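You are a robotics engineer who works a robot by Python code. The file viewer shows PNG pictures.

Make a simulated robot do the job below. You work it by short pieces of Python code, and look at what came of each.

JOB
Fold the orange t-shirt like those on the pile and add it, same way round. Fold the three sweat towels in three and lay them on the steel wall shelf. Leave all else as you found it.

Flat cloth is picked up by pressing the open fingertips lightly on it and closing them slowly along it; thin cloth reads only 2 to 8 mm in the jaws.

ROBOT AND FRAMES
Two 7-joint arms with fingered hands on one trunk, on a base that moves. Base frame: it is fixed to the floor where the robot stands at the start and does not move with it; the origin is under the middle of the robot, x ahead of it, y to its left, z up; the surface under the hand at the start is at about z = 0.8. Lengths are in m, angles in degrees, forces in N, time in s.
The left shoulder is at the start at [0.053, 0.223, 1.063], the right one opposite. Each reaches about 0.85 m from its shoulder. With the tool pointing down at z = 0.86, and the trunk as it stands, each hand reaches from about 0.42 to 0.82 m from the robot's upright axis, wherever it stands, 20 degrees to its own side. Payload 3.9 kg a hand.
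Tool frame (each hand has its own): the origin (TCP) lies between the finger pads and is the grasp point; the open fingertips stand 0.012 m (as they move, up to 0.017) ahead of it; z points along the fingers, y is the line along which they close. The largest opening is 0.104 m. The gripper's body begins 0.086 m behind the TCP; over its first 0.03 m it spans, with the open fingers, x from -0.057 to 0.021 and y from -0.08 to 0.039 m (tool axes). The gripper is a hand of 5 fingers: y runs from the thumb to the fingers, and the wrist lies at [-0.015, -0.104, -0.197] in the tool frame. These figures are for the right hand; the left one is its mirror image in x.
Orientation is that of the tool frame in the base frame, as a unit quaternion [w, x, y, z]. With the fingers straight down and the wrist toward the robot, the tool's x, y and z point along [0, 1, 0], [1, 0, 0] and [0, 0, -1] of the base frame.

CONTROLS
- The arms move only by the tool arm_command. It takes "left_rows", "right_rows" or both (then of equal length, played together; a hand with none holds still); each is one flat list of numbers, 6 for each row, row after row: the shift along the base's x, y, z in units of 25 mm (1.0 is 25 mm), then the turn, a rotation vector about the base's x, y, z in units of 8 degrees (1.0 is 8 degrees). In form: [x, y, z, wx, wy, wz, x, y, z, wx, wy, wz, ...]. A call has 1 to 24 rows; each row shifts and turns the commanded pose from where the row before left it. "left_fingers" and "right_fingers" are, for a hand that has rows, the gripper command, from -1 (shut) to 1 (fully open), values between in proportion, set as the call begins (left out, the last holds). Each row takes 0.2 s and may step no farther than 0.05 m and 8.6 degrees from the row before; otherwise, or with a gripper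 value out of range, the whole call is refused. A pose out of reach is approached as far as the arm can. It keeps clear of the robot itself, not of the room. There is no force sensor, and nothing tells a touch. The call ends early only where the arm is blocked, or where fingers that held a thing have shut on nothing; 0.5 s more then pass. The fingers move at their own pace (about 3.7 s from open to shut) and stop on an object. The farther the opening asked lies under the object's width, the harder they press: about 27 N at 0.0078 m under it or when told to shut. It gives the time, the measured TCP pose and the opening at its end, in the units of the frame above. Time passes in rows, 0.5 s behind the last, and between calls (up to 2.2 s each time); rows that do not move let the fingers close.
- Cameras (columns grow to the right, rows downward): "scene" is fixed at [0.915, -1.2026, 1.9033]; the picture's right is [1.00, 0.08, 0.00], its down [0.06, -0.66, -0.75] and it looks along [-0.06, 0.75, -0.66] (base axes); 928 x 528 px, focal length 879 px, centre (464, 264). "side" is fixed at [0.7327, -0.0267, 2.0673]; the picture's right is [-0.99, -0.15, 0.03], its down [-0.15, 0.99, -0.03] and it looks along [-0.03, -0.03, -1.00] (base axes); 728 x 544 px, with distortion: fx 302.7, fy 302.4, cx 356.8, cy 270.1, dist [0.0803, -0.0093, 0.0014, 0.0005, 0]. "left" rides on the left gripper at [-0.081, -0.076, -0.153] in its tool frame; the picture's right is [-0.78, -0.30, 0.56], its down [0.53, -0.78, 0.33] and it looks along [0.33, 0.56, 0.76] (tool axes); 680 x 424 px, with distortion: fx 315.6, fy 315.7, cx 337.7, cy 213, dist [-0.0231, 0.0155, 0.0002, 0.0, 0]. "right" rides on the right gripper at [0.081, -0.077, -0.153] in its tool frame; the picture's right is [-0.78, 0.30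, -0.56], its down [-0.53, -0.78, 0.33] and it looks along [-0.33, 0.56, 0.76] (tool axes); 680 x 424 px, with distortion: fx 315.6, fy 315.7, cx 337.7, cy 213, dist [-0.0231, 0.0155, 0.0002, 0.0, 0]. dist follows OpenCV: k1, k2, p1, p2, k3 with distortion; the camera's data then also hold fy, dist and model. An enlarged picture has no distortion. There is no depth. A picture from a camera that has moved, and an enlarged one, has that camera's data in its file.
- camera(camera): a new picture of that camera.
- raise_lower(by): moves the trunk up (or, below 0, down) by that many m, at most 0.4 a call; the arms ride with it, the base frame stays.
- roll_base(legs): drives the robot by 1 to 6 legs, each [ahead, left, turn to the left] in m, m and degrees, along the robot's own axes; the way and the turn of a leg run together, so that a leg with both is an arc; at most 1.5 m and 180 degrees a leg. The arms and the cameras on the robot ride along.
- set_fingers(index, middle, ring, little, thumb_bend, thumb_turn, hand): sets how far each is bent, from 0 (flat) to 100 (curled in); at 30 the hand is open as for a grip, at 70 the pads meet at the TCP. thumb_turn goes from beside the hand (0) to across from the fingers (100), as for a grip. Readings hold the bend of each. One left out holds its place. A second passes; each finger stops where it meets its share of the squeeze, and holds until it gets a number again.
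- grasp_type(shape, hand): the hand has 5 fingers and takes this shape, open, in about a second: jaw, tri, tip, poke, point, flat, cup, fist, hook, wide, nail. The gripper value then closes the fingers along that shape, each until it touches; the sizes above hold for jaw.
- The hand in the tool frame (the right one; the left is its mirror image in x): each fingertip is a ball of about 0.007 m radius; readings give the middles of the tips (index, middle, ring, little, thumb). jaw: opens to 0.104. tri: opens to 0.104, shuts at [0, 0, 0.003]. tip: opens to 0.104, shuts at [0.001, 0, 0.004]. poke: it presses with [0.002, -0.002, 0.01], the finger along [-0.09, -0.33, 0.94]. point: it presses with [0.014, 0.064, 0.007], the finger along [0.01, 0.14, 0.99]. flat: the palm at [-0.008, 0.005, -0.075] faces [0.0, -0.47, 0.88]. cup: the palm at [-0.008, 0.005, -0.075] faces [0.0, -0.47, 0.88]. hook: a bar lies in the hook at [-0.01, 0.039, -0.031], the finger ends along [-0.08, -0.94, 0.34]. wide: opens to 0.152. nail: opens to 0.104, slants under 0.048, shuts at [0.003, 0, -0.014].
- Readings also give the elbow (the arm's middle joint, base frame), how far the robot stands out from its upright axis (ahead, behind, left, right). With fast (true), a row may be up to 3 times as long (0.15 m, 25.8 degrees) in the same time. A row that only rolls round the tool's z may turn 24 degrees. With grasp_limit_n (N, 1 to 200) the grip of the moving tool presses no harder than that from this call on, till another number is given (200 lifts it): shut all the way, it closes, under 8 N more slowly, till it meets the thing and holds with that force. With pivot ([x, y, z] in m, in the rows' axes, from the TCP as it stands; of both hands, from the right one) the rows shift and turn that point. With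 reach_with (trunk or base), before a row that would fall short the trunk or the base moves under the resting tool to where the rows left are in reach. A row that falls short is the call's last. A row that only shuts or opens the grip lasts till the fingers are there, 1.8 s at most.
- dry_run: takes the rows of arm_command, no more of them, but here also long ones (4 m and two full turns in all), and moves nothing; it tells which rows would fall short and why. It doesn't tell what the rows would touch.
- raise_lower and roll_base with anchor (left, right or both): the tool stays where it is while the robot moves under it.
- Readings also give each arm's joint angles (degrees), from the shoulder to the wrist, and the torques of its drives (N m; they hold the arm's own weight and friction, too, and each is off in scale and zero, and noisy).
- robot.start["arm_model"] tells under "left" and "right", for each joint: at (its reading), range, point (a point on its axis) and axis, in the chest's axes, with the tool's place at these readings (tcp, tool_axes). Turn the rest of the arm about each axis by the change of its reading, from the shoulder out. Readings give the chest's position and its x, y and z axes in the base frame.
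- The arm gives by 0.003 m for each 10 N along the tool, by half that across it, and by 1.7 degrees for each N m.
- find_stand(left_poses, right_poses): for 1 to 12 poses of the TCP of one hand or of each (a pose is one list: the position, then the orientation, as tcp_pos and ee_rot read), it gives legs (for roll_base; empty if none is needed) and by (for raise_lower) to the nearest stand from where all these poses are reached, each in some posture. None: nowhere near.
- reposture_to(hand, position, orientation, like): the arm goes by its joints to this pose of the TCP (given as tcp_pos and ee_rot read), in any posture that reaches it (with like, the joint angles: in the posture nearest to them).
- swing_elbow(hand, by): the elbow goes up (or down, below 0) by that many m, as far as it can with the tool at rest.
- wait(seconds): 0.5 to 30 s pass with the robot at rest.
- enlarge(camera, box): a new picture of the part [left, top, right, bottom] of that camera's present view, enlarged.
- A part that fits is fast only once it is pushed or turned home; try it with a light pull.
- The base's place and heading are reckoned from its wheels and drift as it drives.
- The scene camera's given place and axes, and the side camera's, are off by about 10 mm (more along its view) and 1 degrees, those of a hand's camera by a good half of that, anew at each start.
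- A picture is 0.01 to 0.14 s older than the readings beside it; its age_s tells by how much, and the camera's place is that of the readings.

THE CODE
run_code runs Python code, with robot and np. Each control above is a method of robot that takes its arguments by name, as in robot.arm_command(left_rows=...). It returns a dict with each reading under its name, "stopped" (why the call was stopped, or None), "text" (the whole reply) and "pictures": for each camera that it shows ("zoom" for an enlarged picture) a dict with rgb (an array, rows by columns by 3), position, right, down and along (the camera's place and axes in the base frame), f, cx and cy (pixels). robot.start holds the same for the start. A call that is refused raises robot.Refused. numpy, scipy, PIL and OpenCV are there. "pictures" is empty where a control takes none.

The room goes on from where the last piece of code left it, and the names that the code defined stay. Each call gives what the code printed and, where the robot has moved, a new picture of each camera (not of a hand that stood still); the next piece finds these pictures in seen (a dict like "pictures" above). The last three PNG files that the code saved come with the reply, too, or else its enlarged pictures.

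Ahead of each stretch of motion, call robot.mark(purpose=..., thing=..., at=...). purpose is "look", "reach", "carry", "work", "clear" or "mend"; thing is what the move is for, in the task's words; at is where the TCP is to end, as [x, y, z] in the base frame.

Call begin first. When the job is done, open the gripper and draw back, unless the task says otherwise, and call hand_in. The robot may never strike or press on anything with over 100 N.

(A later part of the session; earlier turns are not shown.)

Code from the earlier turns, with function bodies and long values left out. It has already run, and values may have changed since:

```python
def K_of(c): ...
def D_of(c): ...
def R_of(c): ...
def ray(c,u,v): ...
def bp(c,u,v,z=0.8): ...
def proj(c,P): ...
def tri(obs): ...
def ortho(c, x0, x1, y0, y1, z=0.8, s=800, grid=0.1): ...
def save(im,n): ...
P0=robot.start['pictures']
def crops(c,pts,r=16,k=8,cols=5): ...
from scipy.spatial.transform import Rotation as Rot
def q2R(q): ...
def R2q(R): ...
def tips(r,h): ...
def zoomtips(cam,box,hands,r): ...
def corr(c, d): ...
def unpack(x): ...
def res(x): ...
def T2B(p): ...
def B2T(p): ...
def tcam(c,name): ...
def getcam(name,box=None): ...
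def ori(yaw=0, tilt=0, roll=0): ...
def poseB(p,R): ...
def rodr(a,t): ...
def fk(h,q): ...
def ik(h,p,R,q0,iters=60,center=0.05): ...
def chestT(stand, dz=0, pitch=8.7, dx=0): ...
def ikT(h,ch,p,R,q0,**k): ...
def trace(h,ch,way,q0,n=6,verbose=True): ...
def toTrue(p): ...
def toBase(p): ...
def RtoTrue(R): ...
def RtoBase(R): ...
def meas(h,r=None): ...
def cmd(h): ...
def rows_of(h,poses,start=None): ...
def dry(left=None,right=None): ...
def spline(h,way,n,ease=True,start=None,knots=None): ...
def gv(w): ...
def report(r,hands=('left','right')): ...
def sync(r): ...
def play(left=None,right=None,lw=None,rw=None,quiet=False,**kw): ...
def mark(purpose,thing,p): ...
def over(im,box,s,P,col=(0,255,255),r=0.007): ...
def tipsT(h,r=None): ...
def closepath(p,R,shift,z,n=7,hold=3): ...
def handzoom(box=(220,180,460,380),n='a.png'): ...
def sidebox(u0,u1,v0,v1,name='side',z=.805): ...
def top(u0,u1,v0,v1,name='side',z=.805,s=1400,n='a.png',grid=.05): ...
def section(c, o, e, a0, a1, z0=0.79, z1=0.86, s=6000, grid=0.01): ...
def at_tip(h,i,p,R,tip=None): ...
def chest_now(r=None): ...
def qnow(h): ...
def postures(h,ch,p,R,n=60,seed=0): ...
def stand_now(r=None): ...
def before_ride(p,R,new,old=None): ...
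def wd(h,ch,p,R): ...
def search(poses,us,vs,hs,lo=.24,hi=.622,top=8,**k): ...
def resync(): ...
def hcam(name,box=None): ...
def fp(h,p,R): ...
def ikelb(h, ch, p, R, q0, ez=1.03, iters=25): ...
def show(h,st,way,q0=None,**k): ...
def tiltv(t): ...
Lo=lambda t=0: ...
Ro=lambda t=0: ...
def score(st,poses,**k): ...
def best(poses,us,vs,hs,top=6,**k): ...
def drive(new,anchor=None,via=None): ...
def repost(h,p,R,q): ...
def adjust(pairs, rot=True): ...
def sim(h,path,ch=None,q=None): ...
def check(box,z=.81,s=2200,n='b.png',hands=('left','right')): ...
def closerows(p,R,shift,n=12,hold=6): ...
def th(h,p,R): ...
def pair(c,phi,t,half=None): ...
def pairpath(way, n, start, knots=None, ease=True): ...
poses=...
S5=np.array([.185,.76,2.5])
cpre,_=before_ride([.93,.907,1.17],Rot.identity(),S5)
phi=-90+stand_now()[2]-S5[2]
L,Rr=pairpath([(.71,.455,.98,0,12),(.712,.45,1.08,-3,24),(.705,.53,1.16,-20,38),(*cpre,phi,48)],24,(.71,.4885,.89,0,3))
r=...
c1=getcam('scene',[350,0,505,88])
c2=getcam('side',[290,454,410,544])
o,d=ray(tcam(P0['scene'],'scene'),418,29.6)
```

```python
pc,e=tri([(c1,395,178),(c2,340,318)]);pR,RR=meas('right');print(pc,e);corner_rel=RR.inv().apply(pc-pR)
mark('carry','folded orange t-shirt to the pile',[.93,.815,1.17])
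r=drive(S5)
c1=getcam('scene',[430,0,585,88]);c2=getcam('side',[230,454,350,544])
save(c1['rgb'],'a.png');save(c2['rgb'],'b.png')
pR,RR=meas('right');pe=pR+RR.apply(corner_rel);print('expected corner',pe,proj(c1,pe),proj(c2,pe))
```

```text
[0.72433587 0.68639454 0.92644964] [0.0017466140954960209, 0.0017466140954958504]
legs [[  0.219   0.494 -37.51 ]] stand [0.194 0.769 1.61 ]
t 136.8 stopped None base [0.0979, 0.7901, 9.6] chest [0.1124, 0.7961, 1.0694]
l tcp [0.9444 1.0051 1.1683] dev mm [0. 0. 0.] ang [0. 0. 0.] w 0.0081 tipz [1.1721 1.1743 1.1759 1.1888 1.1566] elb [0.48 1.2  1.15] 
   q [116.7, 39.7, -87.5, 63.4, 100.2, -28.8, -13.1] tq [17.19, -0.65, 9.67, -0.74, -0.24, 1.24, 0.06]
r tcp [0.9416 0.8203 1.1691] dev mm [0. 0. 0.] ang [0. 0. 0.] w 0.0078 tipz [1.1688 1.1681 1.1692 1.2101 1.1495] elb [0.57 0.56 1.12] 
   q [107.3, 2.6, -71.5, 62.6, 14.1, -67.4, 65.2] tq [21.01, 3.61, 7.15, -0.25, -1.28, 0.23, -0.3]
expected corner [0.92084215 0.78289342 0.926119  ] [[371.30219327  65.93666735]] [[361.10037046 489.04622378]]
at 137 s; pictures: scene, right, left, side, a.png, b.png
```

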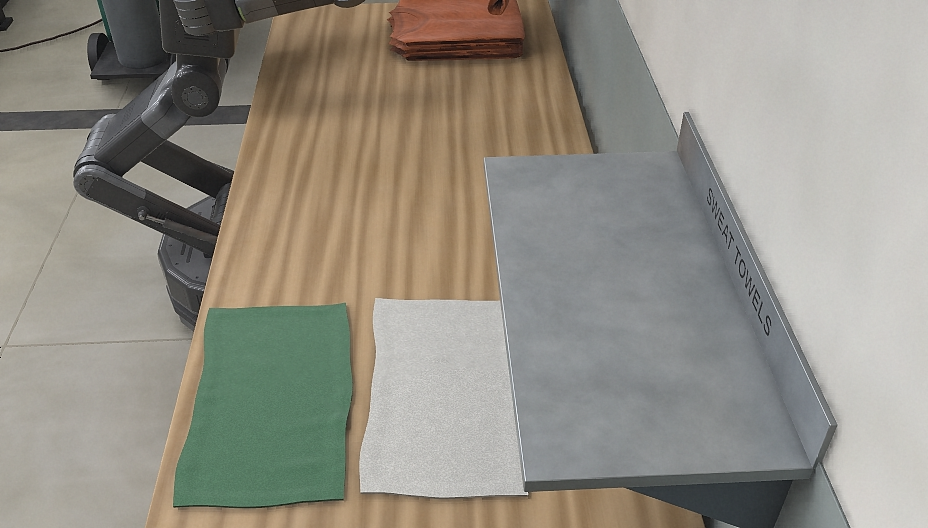

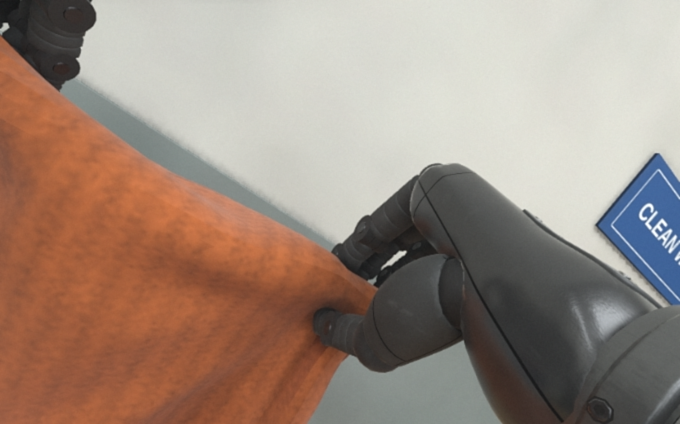

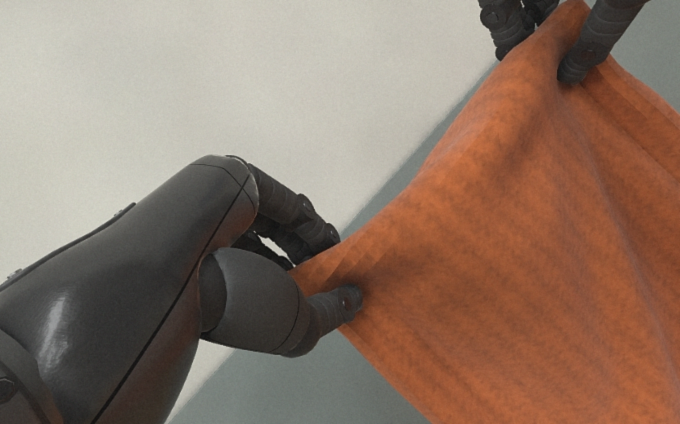

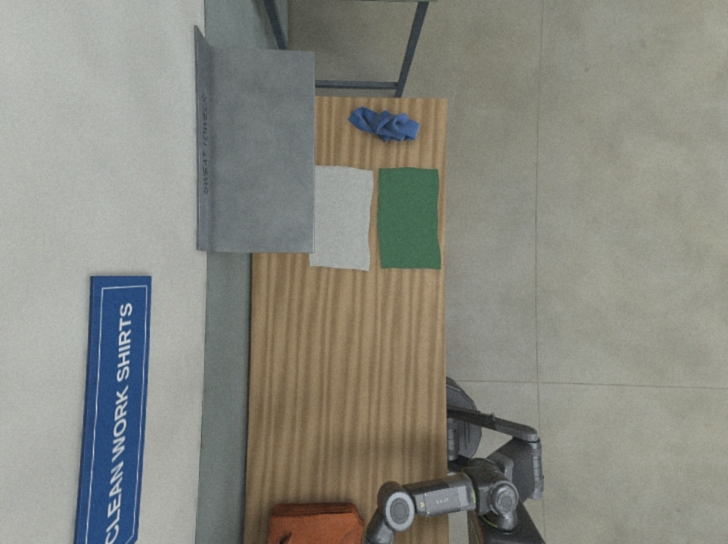

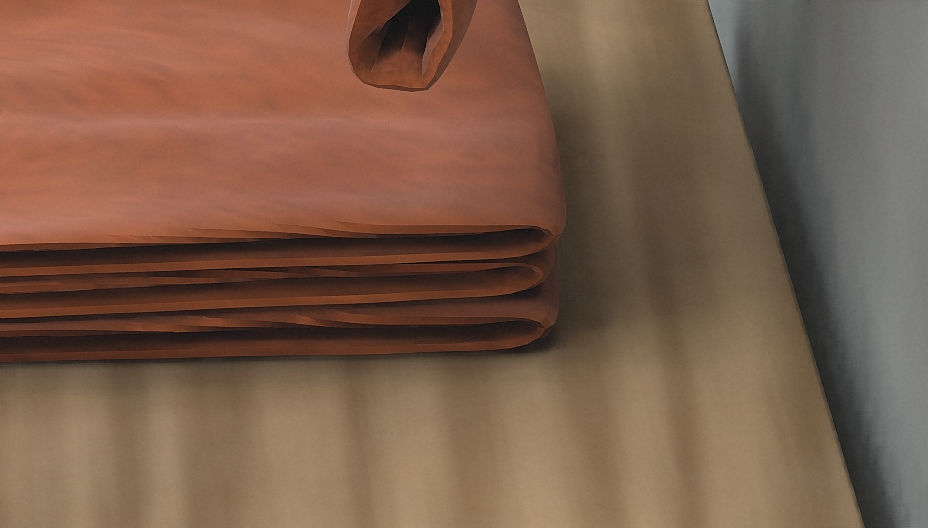

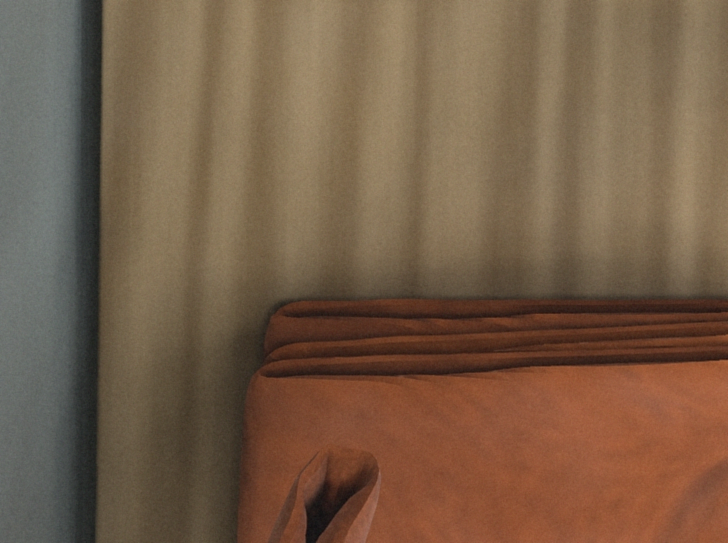

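```python
pc,e=tri([(c1,395,88),(c2,345,452)]);print(pc,e)
adjust([(pe,pc)],rot=0)
c0=(cmd('left')[0]+cmd('right')[0])/2;print(c0)
L,Rr=pairpath([(1.003,.907,1.125,-90,50),(1.0,.907,1.098,-90,50),(.94,.907,1.062,-90,47),(.855,.907,.997,-90,40),(.795,.907,.937,-90,30),(.772,.907,.902,-90,22)],24,(*c0,-90.9,48))
sim('left',L);sim('right',Rr)
d=dry(L,Rr)
if 'every row' in d['text']: r=play(L,Rr)
c1=getcam('scene',[370,0,545,99]);c2=getcam('side',[245,454,385,544])
save(c1['rgb'],'a.png');save(c2['rgb'],'b.png')
```

```text
[0.9298161  0.76173015 0.92583095] [0.0006815416388448899, 0.0006815416388452398]
OFF [-0.0042 -0.0206  0.2303]
[0.95200999 0.89156425 1.1687    ]
left end q [100.  67. -93. 108.  73. -32.  23.] max err 0.000 end elb [0.39 1.27 1.07] lowest elb [0.39 1.27 1.07]
right end q [ 83.   9. -77. 100.  17. -96.  78.] max err 0.000 end elb [0.58 0.5  0.98] lowest elb [0.58 0.5  0.98]
every row is in reach
left fingertips at the last pose, as now bent (base frame): [[0.637, 1.106, 0.903], [0.641, 1.122, 0.902], [0.641, 1.139, 0.902], [0.643, 1.155, 0.914], [0.614, 1.114, 0.895]]
right fingertips at the last pose, as now bent (base frame): [[0.654, 0.941, 0.899], [0.658, 0.924, 0.899], [0.656, 0.907, 0.902], [0.693, 0.897, 0.931], [0.631, 0.929, 0.891]]
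{"left joints allow a turn about the tool's z of": [0.0, -150.0], "right joints allow a turn about the tool's z of": [100.0, -220.0]}
t 145.4 stopped None base [0.0979, 0.7902, 9.5] chest [0.1111, 0.7957, 1.0694]
l tcp [0.7713 0.9963 0.9018] dev mm [-0.7 -2.7 -0.2] ang [ 0.3 -0.2  0.2] w 0.0083 tipz [0.9018 0.9012 0.9009 0.9141 0.8944] elb [0.39 1.27 1.08] 
   q [105.4, 65.9, -100.4, 108.6, 70.8, -30.3, 26.7] tq [10.54, -0.68, 10.72, 0.52, -0.2, 0.69, 0.06]
r tcp [0.7712 0.815  0.9021] dev mm [-0.8 -0.   0.1] ang [-0.  -0.2  0.1] w 0.0075 tipz [0.8992 0.899  0.9022 0.9308 0.8904] elb [0.58 0.5  1.02] 
   q [90.2, 10.7, -84.0, 100.9, 23.2, -93.7, 85.5] tq [17.12, 0.73, 7.9, 0.67, -0.87, -0.19, -0.31]
at 146 s; pictures: scene, right, left, side, a.png, b.png
```

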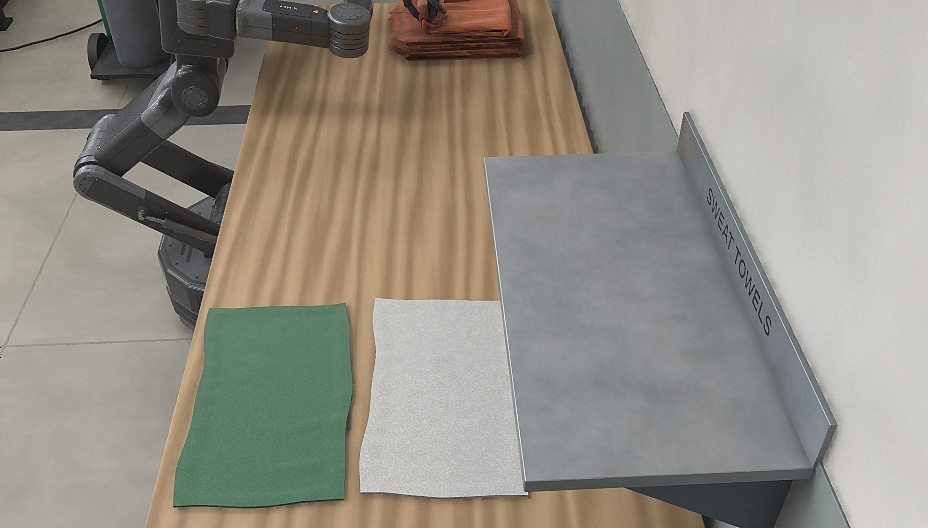

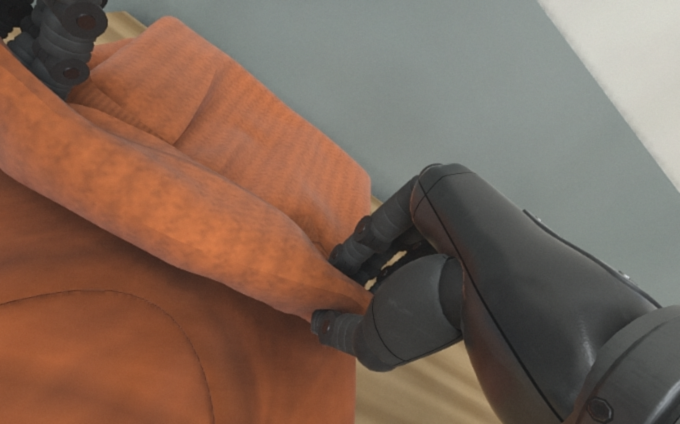

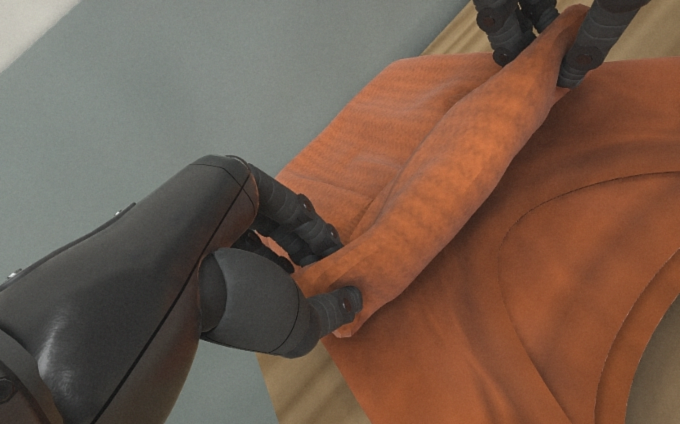

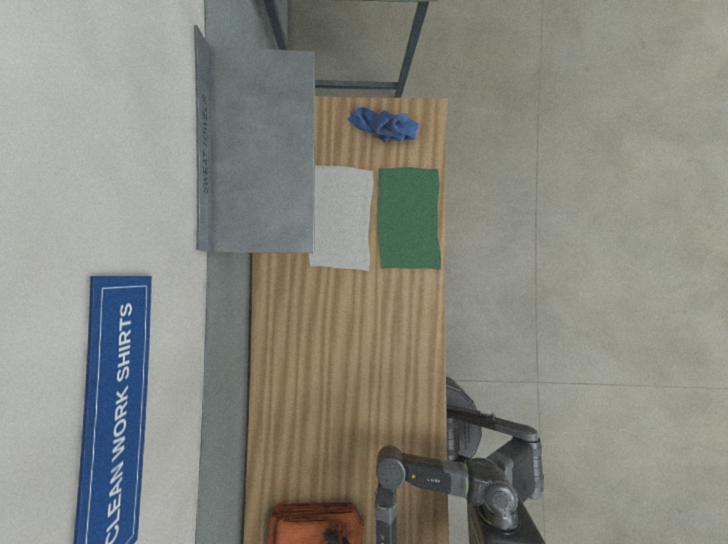

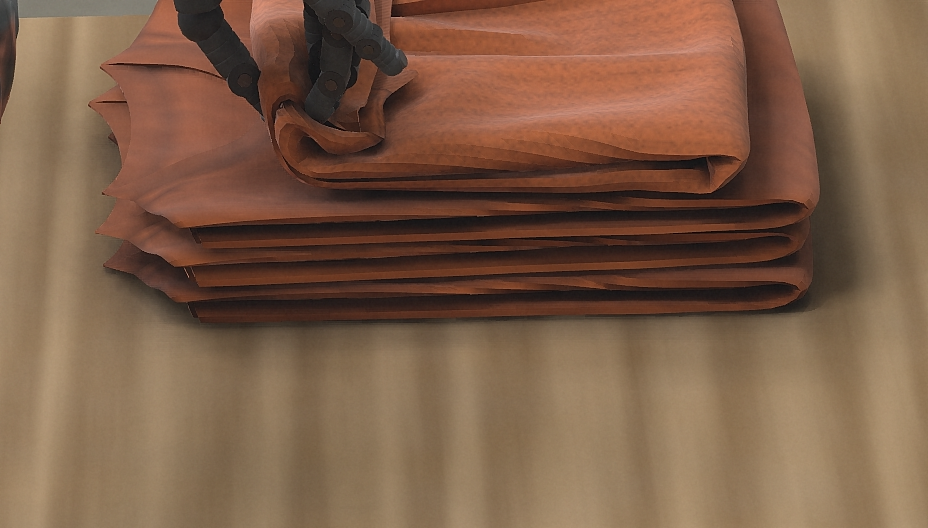

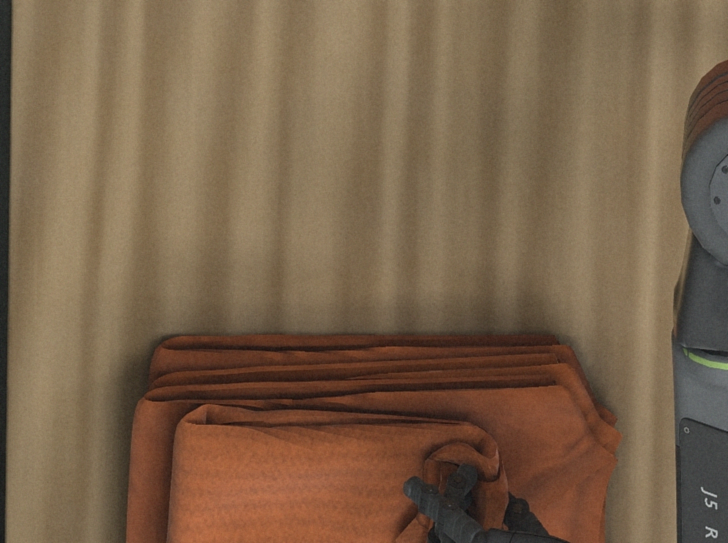

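```python
st0=(.772,.907,.902,-90,22)
L,Rr=pairpath([(.80,.907,.945,-90,30),(.88,.907,1.03,-90,42),(.98,.907,1.115,-90,53),(1.04,.907,1.125,-90,58)],14,st0)
L2,R2=pairpath([(1.035,.907,1.095,-90,58),(.975,.907,1.055,-90,52),(.89,.907,.99,-90,42),(.832,.907,.935,-90,31),(.812,.907,.902,-90,22)],20,(1.04,.907,1.125,-90,58))
sim('left',L+L2);sim('right',Rr+R2)
print([round(wd('right',chest_now(),*p),3) for p in Rr[-3:]+R2[:3]],[round(wd('left',chest_now(),*p),3) for p in L[-3:]+L2[:3]])
d=dry(L+L2[::2],Rr+R2[::2])
mark('mend','lay the folded orange t-shirt square on the pile',R2[-1][0])
if 'every row' in d['text']:
    r=play(L,Rr,quiet=True);r=play(L2,R2)
c1=getcam('scene',[370,0,545,99]);c2=getcam('side',[245,454,385,544])
save(c1['rgb'],'a.png');save(c2['rgb'],'b.png')
```

```text
left end q [ 98.  61. -92.  98.  78. -32.  16.] max err 0.000 end elb [0.42 1.25 1.06] lowest elb [0.53 1.14 1.06]
right end q [ 88.   9. -80.  92.  21. -88.  79.] max err 0.000 end elb [0.58 0.51 1.  ] lowest elb [0.58 0.51 1.  ]
[np.float64(0.594), np.float64(0.611), np.float64(0.624), np.float64(0.621), np.float64(0.617), np.float64(0.611)] [np.float64(0.582), np.float64(0.6), np.float64(0.613), np.float64(0.61), np.float64(0.605), np.float64(0.598)]
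every row is in reach
left fingertips at the last pose, as now bent (base frame): [[0.678, 1.112, 0.908], [0.682, 1.127, 0.908], [0.683, 1.145, 0.908], [0.685, 1.161, 0.921], [0.656, 1.122, 0.9]]
right fingertips at the last pose, as now bent (base frame): [[0.696, 0.946, 0.905], [0.699, 0.93, 0.905], [0.698, 0.913, 0.908], [0.734, 0.902, 0.937], [0.673, 0.936, 0.895]]
{"left joints allow a turn about the tool's z of": [10.0, 0.0], "right joints allow a turn about the tool's z of": [10.0, -30.0]}
{"left joints allow a turn about the tool's z of": [0.0, 0.0], "right joints allow a turn about the tool's z of": [100.0, -160.0]}
t 157.5 stopped None base [0.0979, 0.7902, 9.5] chest [0.1114, 0.7957, 1.0695]
l tcp [0.8111 0.996  0.9024] dev mm [-0.9 -3.   0.4] ang [-0.1 -0.1  0.3] w 0.0086 tipz [0.9032 0.9017 0.9014 0.9144 0.8946] elb [0.42 1.25 1.08] 
   q [106.4, 60.1, -102.4, 99.3, 77.7, -27.8, 20.6] tq [12.72, -0.08, 11.07, 0.09, -0.23, 0.65, 0.02]
r tcp [0.8096 0.8133 0.9031] dev mm [-2.4 -1.7  1.1] ang [-0.1 -0.1  0.1] w 0.0073 tipz [0.8997 0.8996 0.9032 0.9318 0.8914] elb [0.58 0.5  1.02] 
   q [90.1, 10.2, -82.7, 93.2, 23.3, -87.7, 81.5] tq [17.74, 0.74, 7.91, 0.32, -0.87, -0.06, -0.28]
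at 158 s; pictures: scene, right, left, side, a.png, b.png
```

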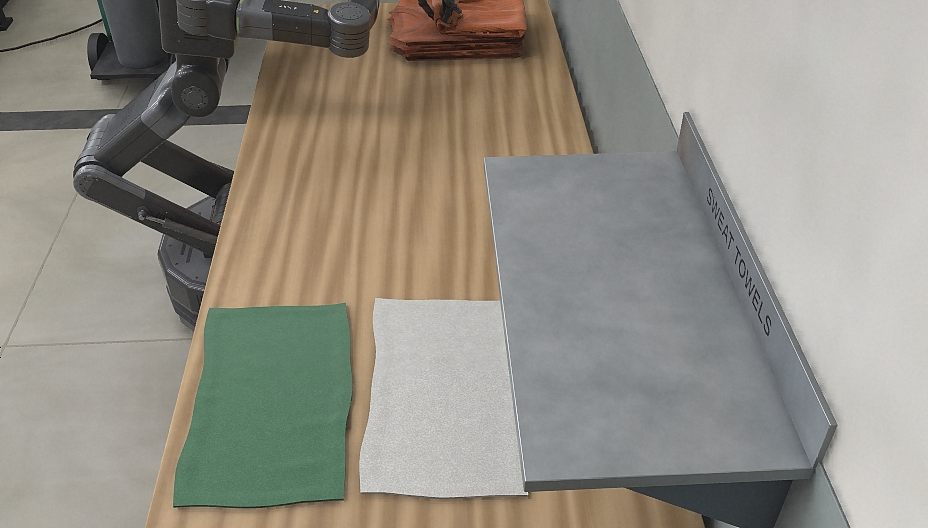

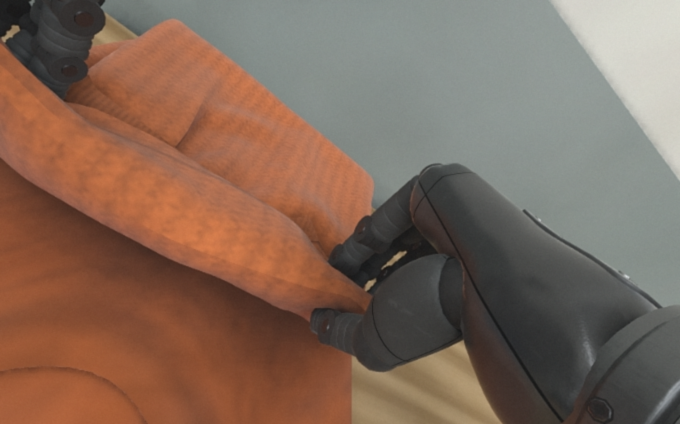

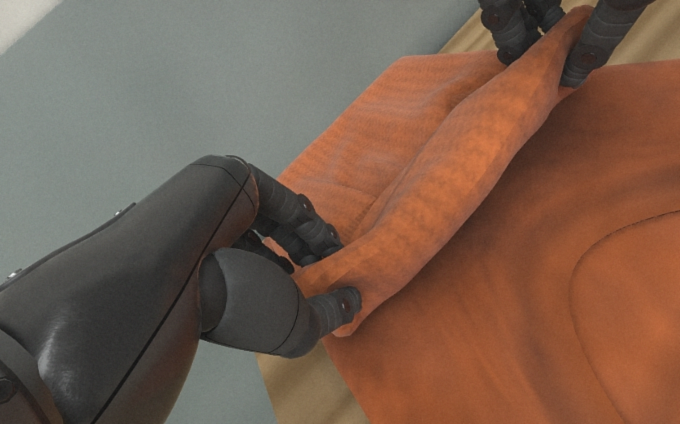

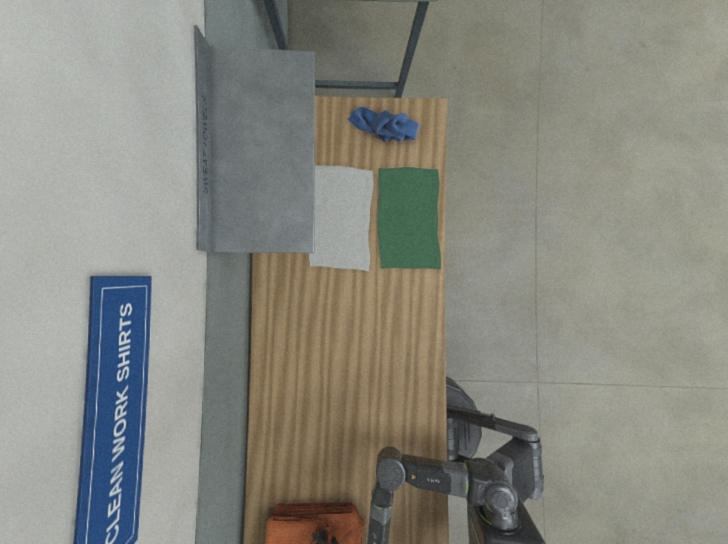

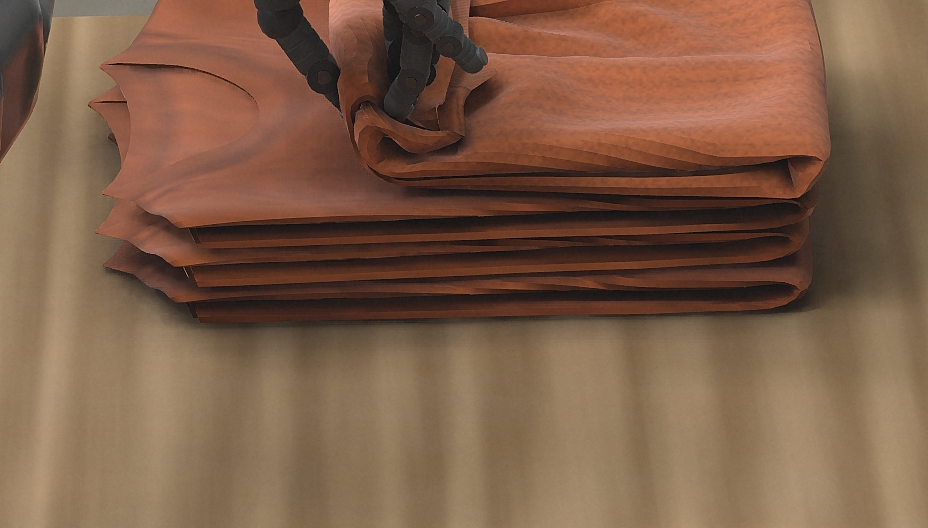

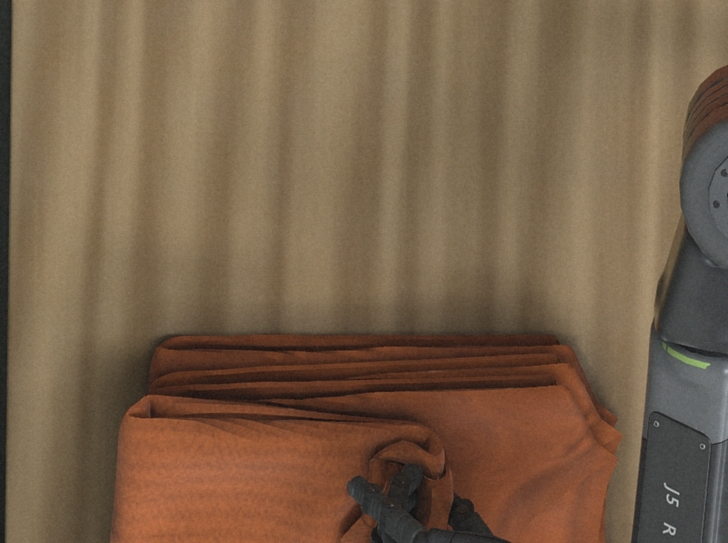

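```python
Zm=Rot.from_euler('z',-90,degrees=True)
LP=lambda t: Zm*Lo(t);RP=lambda t: Zm*Ro(t)
tipR=[-0.011,0.037,0.004];tipL=[0.011,0.037,0.004]
L=spline('left',[fp('left',[.858,.992,.908],LP(6)),fp('left',[.870,.985,.90],LP(-4)),fp('left',[.870,.983,.886],LP(-9))],12,knots=[0,.6,.8,1],ease=False)
Rr=spline('right',[fp('right',[.856,.812,.908],RP(6)),fp('right',[.868,.82,.90],RP(-4)),fp('right',[.868,.822,.886],RP(-9))],12,knots=[0,.6,.8,1],ease=False)
L2=spline('left',[fp('left',[.79,.983,.884],LP(-11)),fp('left',[.685,.983,.879],LP(-12)),fp('left',[.66,.983,.895],LP(-12)),fp('left',[.65,.985,.95],LP(-5))],20,start=L[-1],knots=[0,.3,.7,.84,1])
R2=spline('right',[fp('right',[.79,.822,.884],RP(-11)),fp('right',[.685,.822,.879],RP(-12)),fp('right',[.66,.822,.895],RP(-12)),fp('right',[.65,.815,.95],RP(-5))],20,start=Rr[-1],knots=[0,.3,.7,.84,1])
sim('left',L+L2);sim('right',Rr+R2)
d=dry(L[2::3]+L2,Rr[2::3]+R2)
mark('work','smooth the collar of the orange t-shirt on the pile',R2[-1][0])
if 'every row' in d['text']:
    r=play(L,Rr,.06,.06,grasp_limit_n=10,quiet=True);r=play(L2,R2)
c1=getcam('scene',[370,0,545,99]);c2=getcam('side',[245,454,385,544])
save(c1['rgb'],'a.png');save(c2['rgb'],'b.png')
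```

```text
left end q [111.  75. -86. 122. 100. -67.  27.] max err 0.000 end elb [0.34 1.29 1.09] lowest elb [0.37 1.28 1.08]
right end q [ 106.    7.  -79.  109.   69. -106.   98.] max err 0.000 end elb [0.59 0.52 1.11] lowest elb [0.59 0.5  1.02]
every row is in reach
left fingertips at the last pose, as now bent (base frame): [[0.479, 1.076, 0.957], [0.482, 1.092, 0.953], [0.482, 1.11, 0.952], [0.49, 1.126, 0.961], [0.456, 1.087, 0.959]]
right fingertips at the last pose, as now bent (base frame): [[0.494, 0.928, 0.954], [0.496, 0.912, 0.954], [0.498, 0.895, 0.958], [0.543, 0.887, 0.967], [0.47, 0.92, 0.957]]
{"left joints allow a turn about the tool's z of": [40.0, -110.0], "right joints allow a turn about the tool's z of": [40.0, -80.0]}
{"left joints allow a turn about the tool's z of": [180.0, -170.0], "right joints allow a turn about the tool's z of": [100.0, -210.0]}
t 166.3 stopped None base [0.0979, 0.7902, 9.5] chest [0.11, 0.7957, 1.07]
l tcp [0.6116 0.9886 0.9599] dev mm [-1.3 -3.   0.4] ang [-0.3  0.1  0.1] w 0.0603 tipz [0.9546 0.9502 0.9503 0.9581 0.9597] elb [0.34 1.29 1.11] 
   q [123.1, 74.1, -99.3, 122.3, 102.1, -63.5, 27.4] tq [7.74, -3.49, 9.77, -1.84, 0.02, 0.66, 0.01]
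r tcp [0.6132 0.825  0.958 ] dev mm [-0.3 -1.   0.8] ang [-0.2 -0.1 -0.1] w 0.0611 tipz [0.9515 0.9517 0.9549 0.9663 0.9583] elb [0.58 0.51 1.15] 
   q [114.1, 8.3, -85.8, 109.3, 75.1, -97.8, 100.9] tq [15.55, 2.69, 7.74, -2.79, -0.72, -0.18, -0.28]
at 166 s; pictures: scene, right, left, side, a.png, b.png
```

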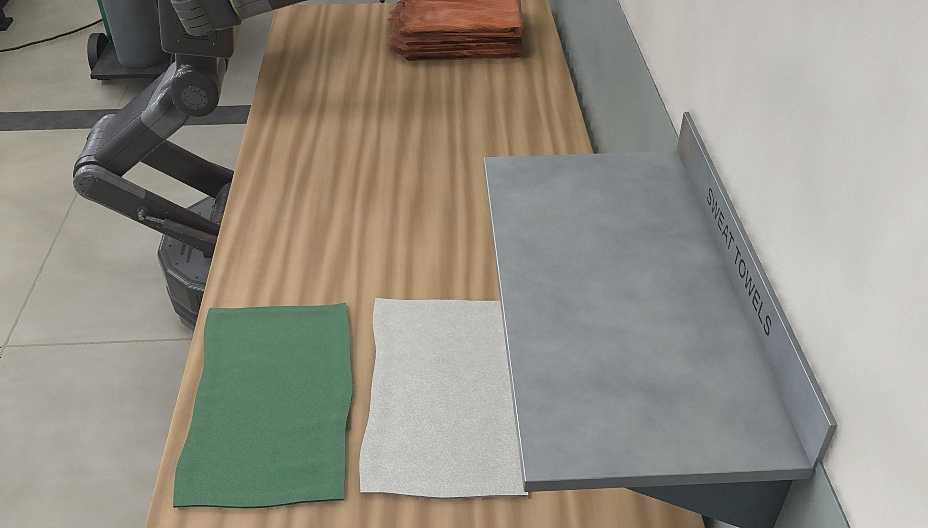

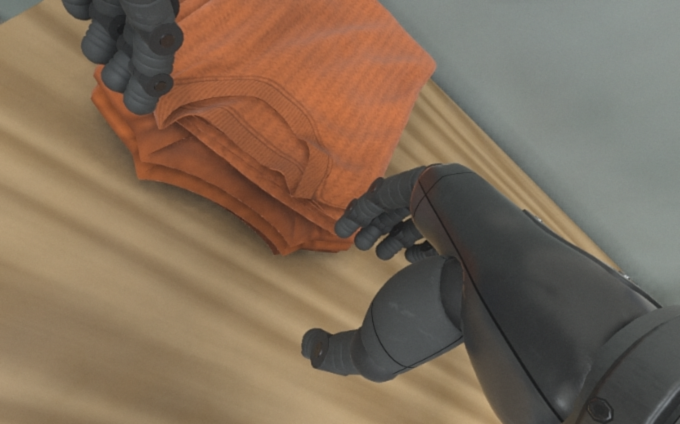

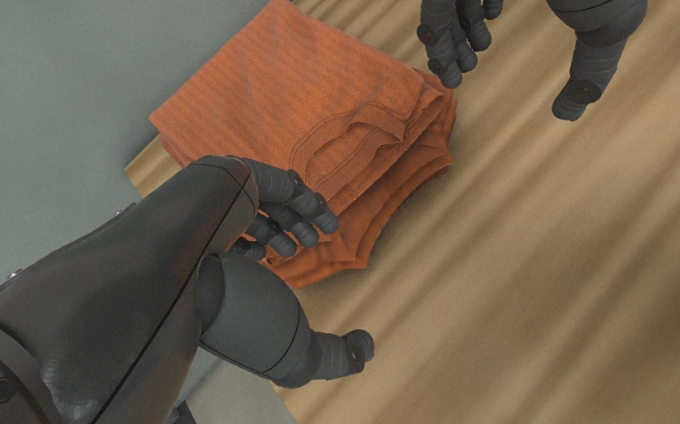

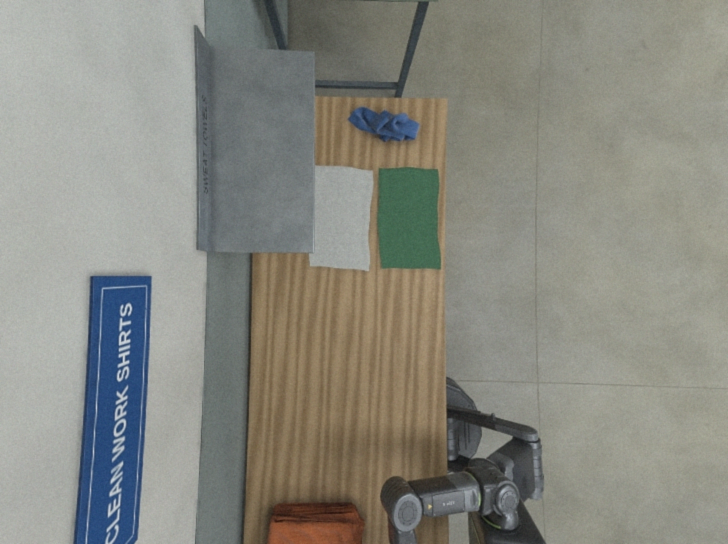

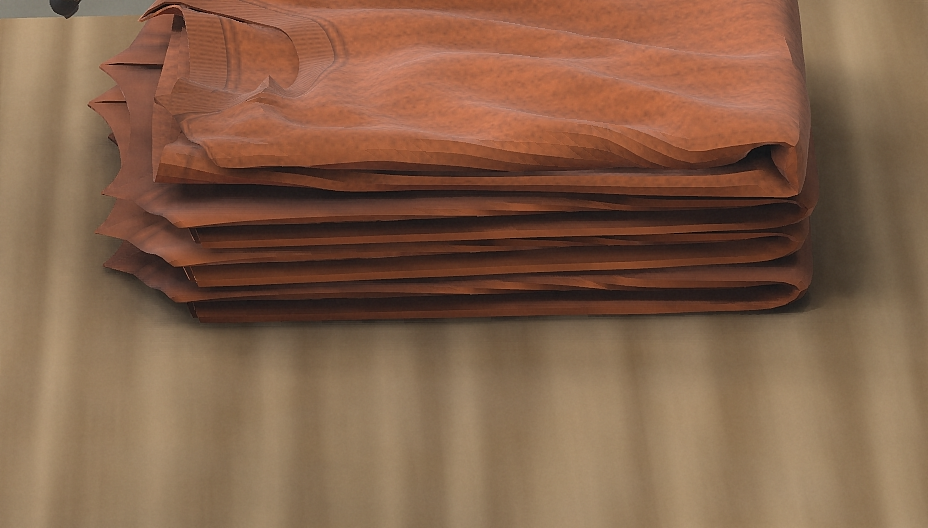

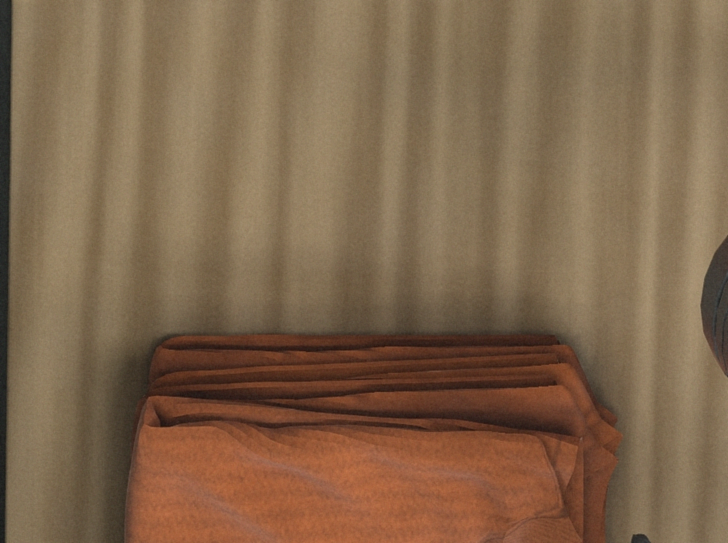

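```python
box=(.58,1.08,.70,1.12)
save(np.hstack([ortho(hcam('left',[100,0,480,300]),*box,z=.878,s=1500,grid=.05),ortho(hcam('right',[60,0,460,280]),*box,z=.878,s=1500,grid=.05)]),'a.png')
save(np.hstack([hcam('left',[260,60,480,260])['rgb'],hcam('right',[120,50,380,260])['rgb']]),'b.png')
```

```text
at 166 s; pictures: a.png, b.png
```

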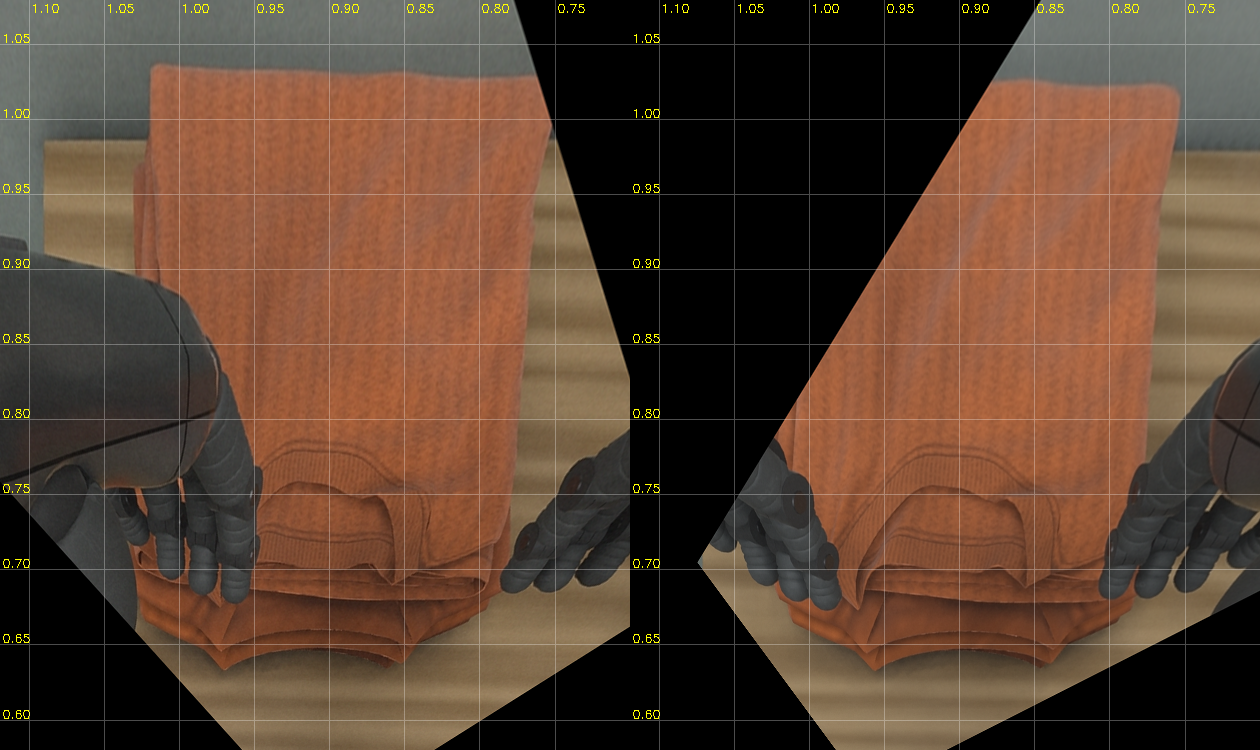

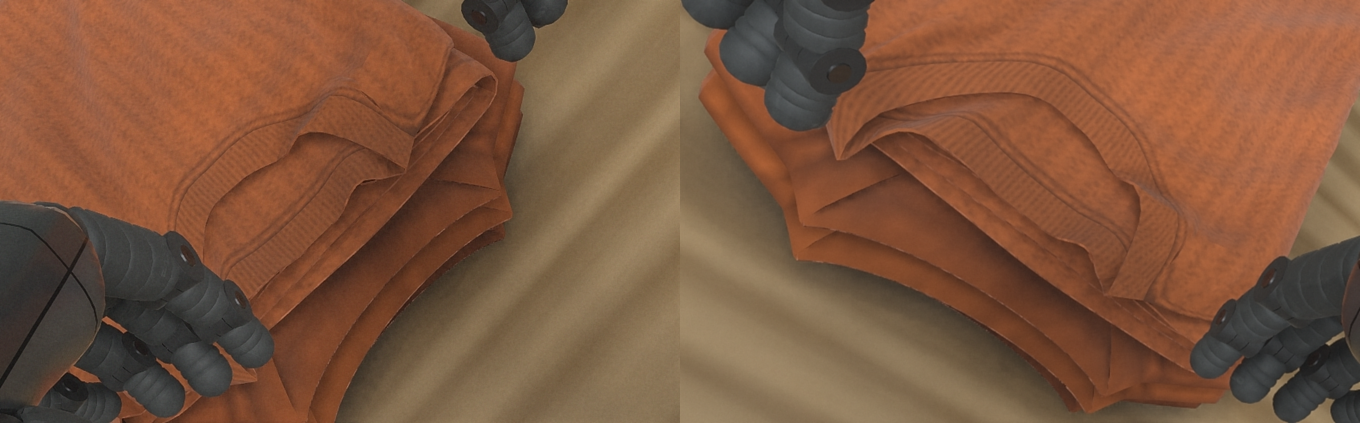

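```python
ML=lambda t=0,lean=0: tiltv(t)*Rot.from_euler('y',-lean,degrees=True)*ori(-90)   # left faces -v; t>0 points the fingers toward +v; lean>0 brings the wrist toward the robot
MR=lambda t=0,lean=0: tiltv(t)*Rot.from_euler('y',-lean,degrees=True)*ori(90)
print(ML(0,20).apply([0,0,1]))
g=[('left',[.385,-.197,.813],ML()),('right',[.535,-.197,.813],MR()),('left',[.39,-.47,.83],ML(-15)),('right',[.54,-.40,.83],MR(15)),('left',[.40,-.53,.813],ML()),('right',[.55,-.53,.813],MR()),('left',[.39,-.32,.83],ML(-15)),('right',[.54,-.26,.83],MR(15)),('right',[.39,-.365,.815],ori(0))]
best(g,[-.03,.02,.07],[-.42,-.37,-.32,-.27],[-10,0,10,20],top=6)
print('shelf')
for dz in(0,.12):
  for st in[(.16,-.25,35)]:
    print(dz,st)
    for v in(-.30,-.49,-.68): show('right',st,[([1.09,v,1.34],ori(0,60)),([.89,v,1.155],ori(0,0))],dz=dz,pitch=8.7-dz*40,dx=-dz*.1)
```

```text
[ 3.42020143e-01  6.16297582e-33 -9.39692621e-01]
[20.417 -0.03  -0.32   0.   ]
[ 19.344   0.02   -0.27  -10.   ]
[14.913  0.02  -0.32   0.   ]
[14.875 -0.03  -0.37  10.   ]
[ 14.712   0.02   -0.32  -10.   ]
[ 14.493  -0.03   -0.27  -10.   ]
shelf
0 (0.16, -0.25, 35)
r [ 1.09 -0.3   1.34] e 0.000 [111.  28. -16.  35.  -8. -40.  15.] elb [ 0.65 -0.37  1.15] wr [ 0.87 -0.32  1.35]
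r [ 0.89 -0.3   1.16] e 0.000 [ 101.    9.   23.   68.  -39. -114.  -12.] elb [ 0.63 -0.27  1.1 ] wr [ 0.79 -0.31  1.35]
r [ 1.09 -0.49  1.34] e 0.000 [117.  47. -23.  33.  24. -38.  -8.] elb [ 0.64 -0.47  1.15] wr [ 0.87 -0.5   1.35]
r [ 0.89 -0.49  1.16] e 0.000 [ 104.   61.  -27.   67.   37. -114.    9.] elb [ 0.63 -0.54  1.1 ] wr [ 0.79 -0.51  1.35]
r [ 1.09 -0.68  1.34] e 0.039 [139.  56. -41.   7.  62. -31. -47.] elb [ 0.59 -0.54  1.2 ] wr [ 0.84 -0.67  1.33]
r [ 0.89 -0.68  1.16] e 0.014 [ 155.   55. -146.    3.  114.  -87.  -27.] elb [ 0.58 -0.55  1.22] wr [ 0.8  -0.7   1.36]
0.12 (0.16, -0.25, 35)
r [ 1.09 -0.3   1.34] e 0.000 [ 82.  28.  -0.  55. -14. -40.  15.] elb [ 0.64 -0.37  1.15] wr [ 0.87 -0.32  1.35]
r [ 0.89 -0.3   1.16] e 0.000 [  74.   16.   16.   82.  -18. -114.   -2.] elb [ 0.62 -0.31  1.1 ] wr [ 0.79 -0.31  1.35]
r [ 1.09 -0.49  1.34] e 0.000 [ 79.  47.   5.  55.  18. -38.  -7.] elb [ 0.64 -0.48  1.15] wr [ 0.87 -0.5   1.35]
r [ 0.89 -0.49  1.16] e 0.000 [  64.   49.   14.   82.   18. -114.    1.] elb [ 0.62 -0.5   1.1 ] wr [ 0.79 -0.5   1.35]
r [ 1.09 -0.68  1.34] e 0.005 [119.  62. -54.   8. 101. -27. -63.] elb [ 0.6  -0.56  1.27] wr [ 0.86 -0.69  1.35]
r [ 0.89 -0.68  1.16] e 0.049 [ 134.   62. -146.    3.  128.  -80.  -30.] elb [ 0.6  -0.56  1.28] wr [ 0.83 -0.73  1.37]
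at 166 s; pictures: none, as the robot has not moved
```

```python
mark('reach','green sweat towel',[.535,-.197,.82])
r=drive([0.0,-.32,0])
box=(.28,.95,-.85,-.05)
save(np.hstack([ortho(hcam('left'),*box,z=.803,s=850,grid=.05),ortho(hcam('right'),*box,z=.803,s=850,grid=.05)]),'a.png')
top(*box,z=.803,s=1400,n='b.png')
```

```text
legs [[-0.217 -1.066 -1.51 ]] stand [ 0.014 -0.344  0.81 ]
t 172.3 stopped None base [0.0625, -0.3176, 8.8] chest [0.0763, -0.3165, 1.0701]
l tcp [ 0.4262 -0.112   0.9598] dev mm [0. 0. 0.] ang [0. 0. 0.] w 0.0603 tipz [0.9545 0.9502 0.9502 0.958  0.9596] elb [0.16 0.19 1.11] 
   q [123.1, 74.1, -99.3, 122.2, 102.1, -63.5, 27.4] tq [8.24, -3.24, 9.46, -1.54, -0.06, 0.7, 0.0]
r tcp [ 0.4259 -0.2757  0.9579] dev mm [0. 0. 0.] ang [0. 0. 0.] w 0.0611 tipz [0.9514 0.9516 0.9548 0.9661 0.9582] elb [ 0.38 -0.59  1.15] 
   q [114.1, 8.4, -85.8, 109.3, 75.1, -97.9, 101.0] tq [15.47, 2.49, 7.87, -2.73, -0.75, -0.08, -0.33]
at 172 s; pictures: scene, right, left, side, a.png, b.png
```

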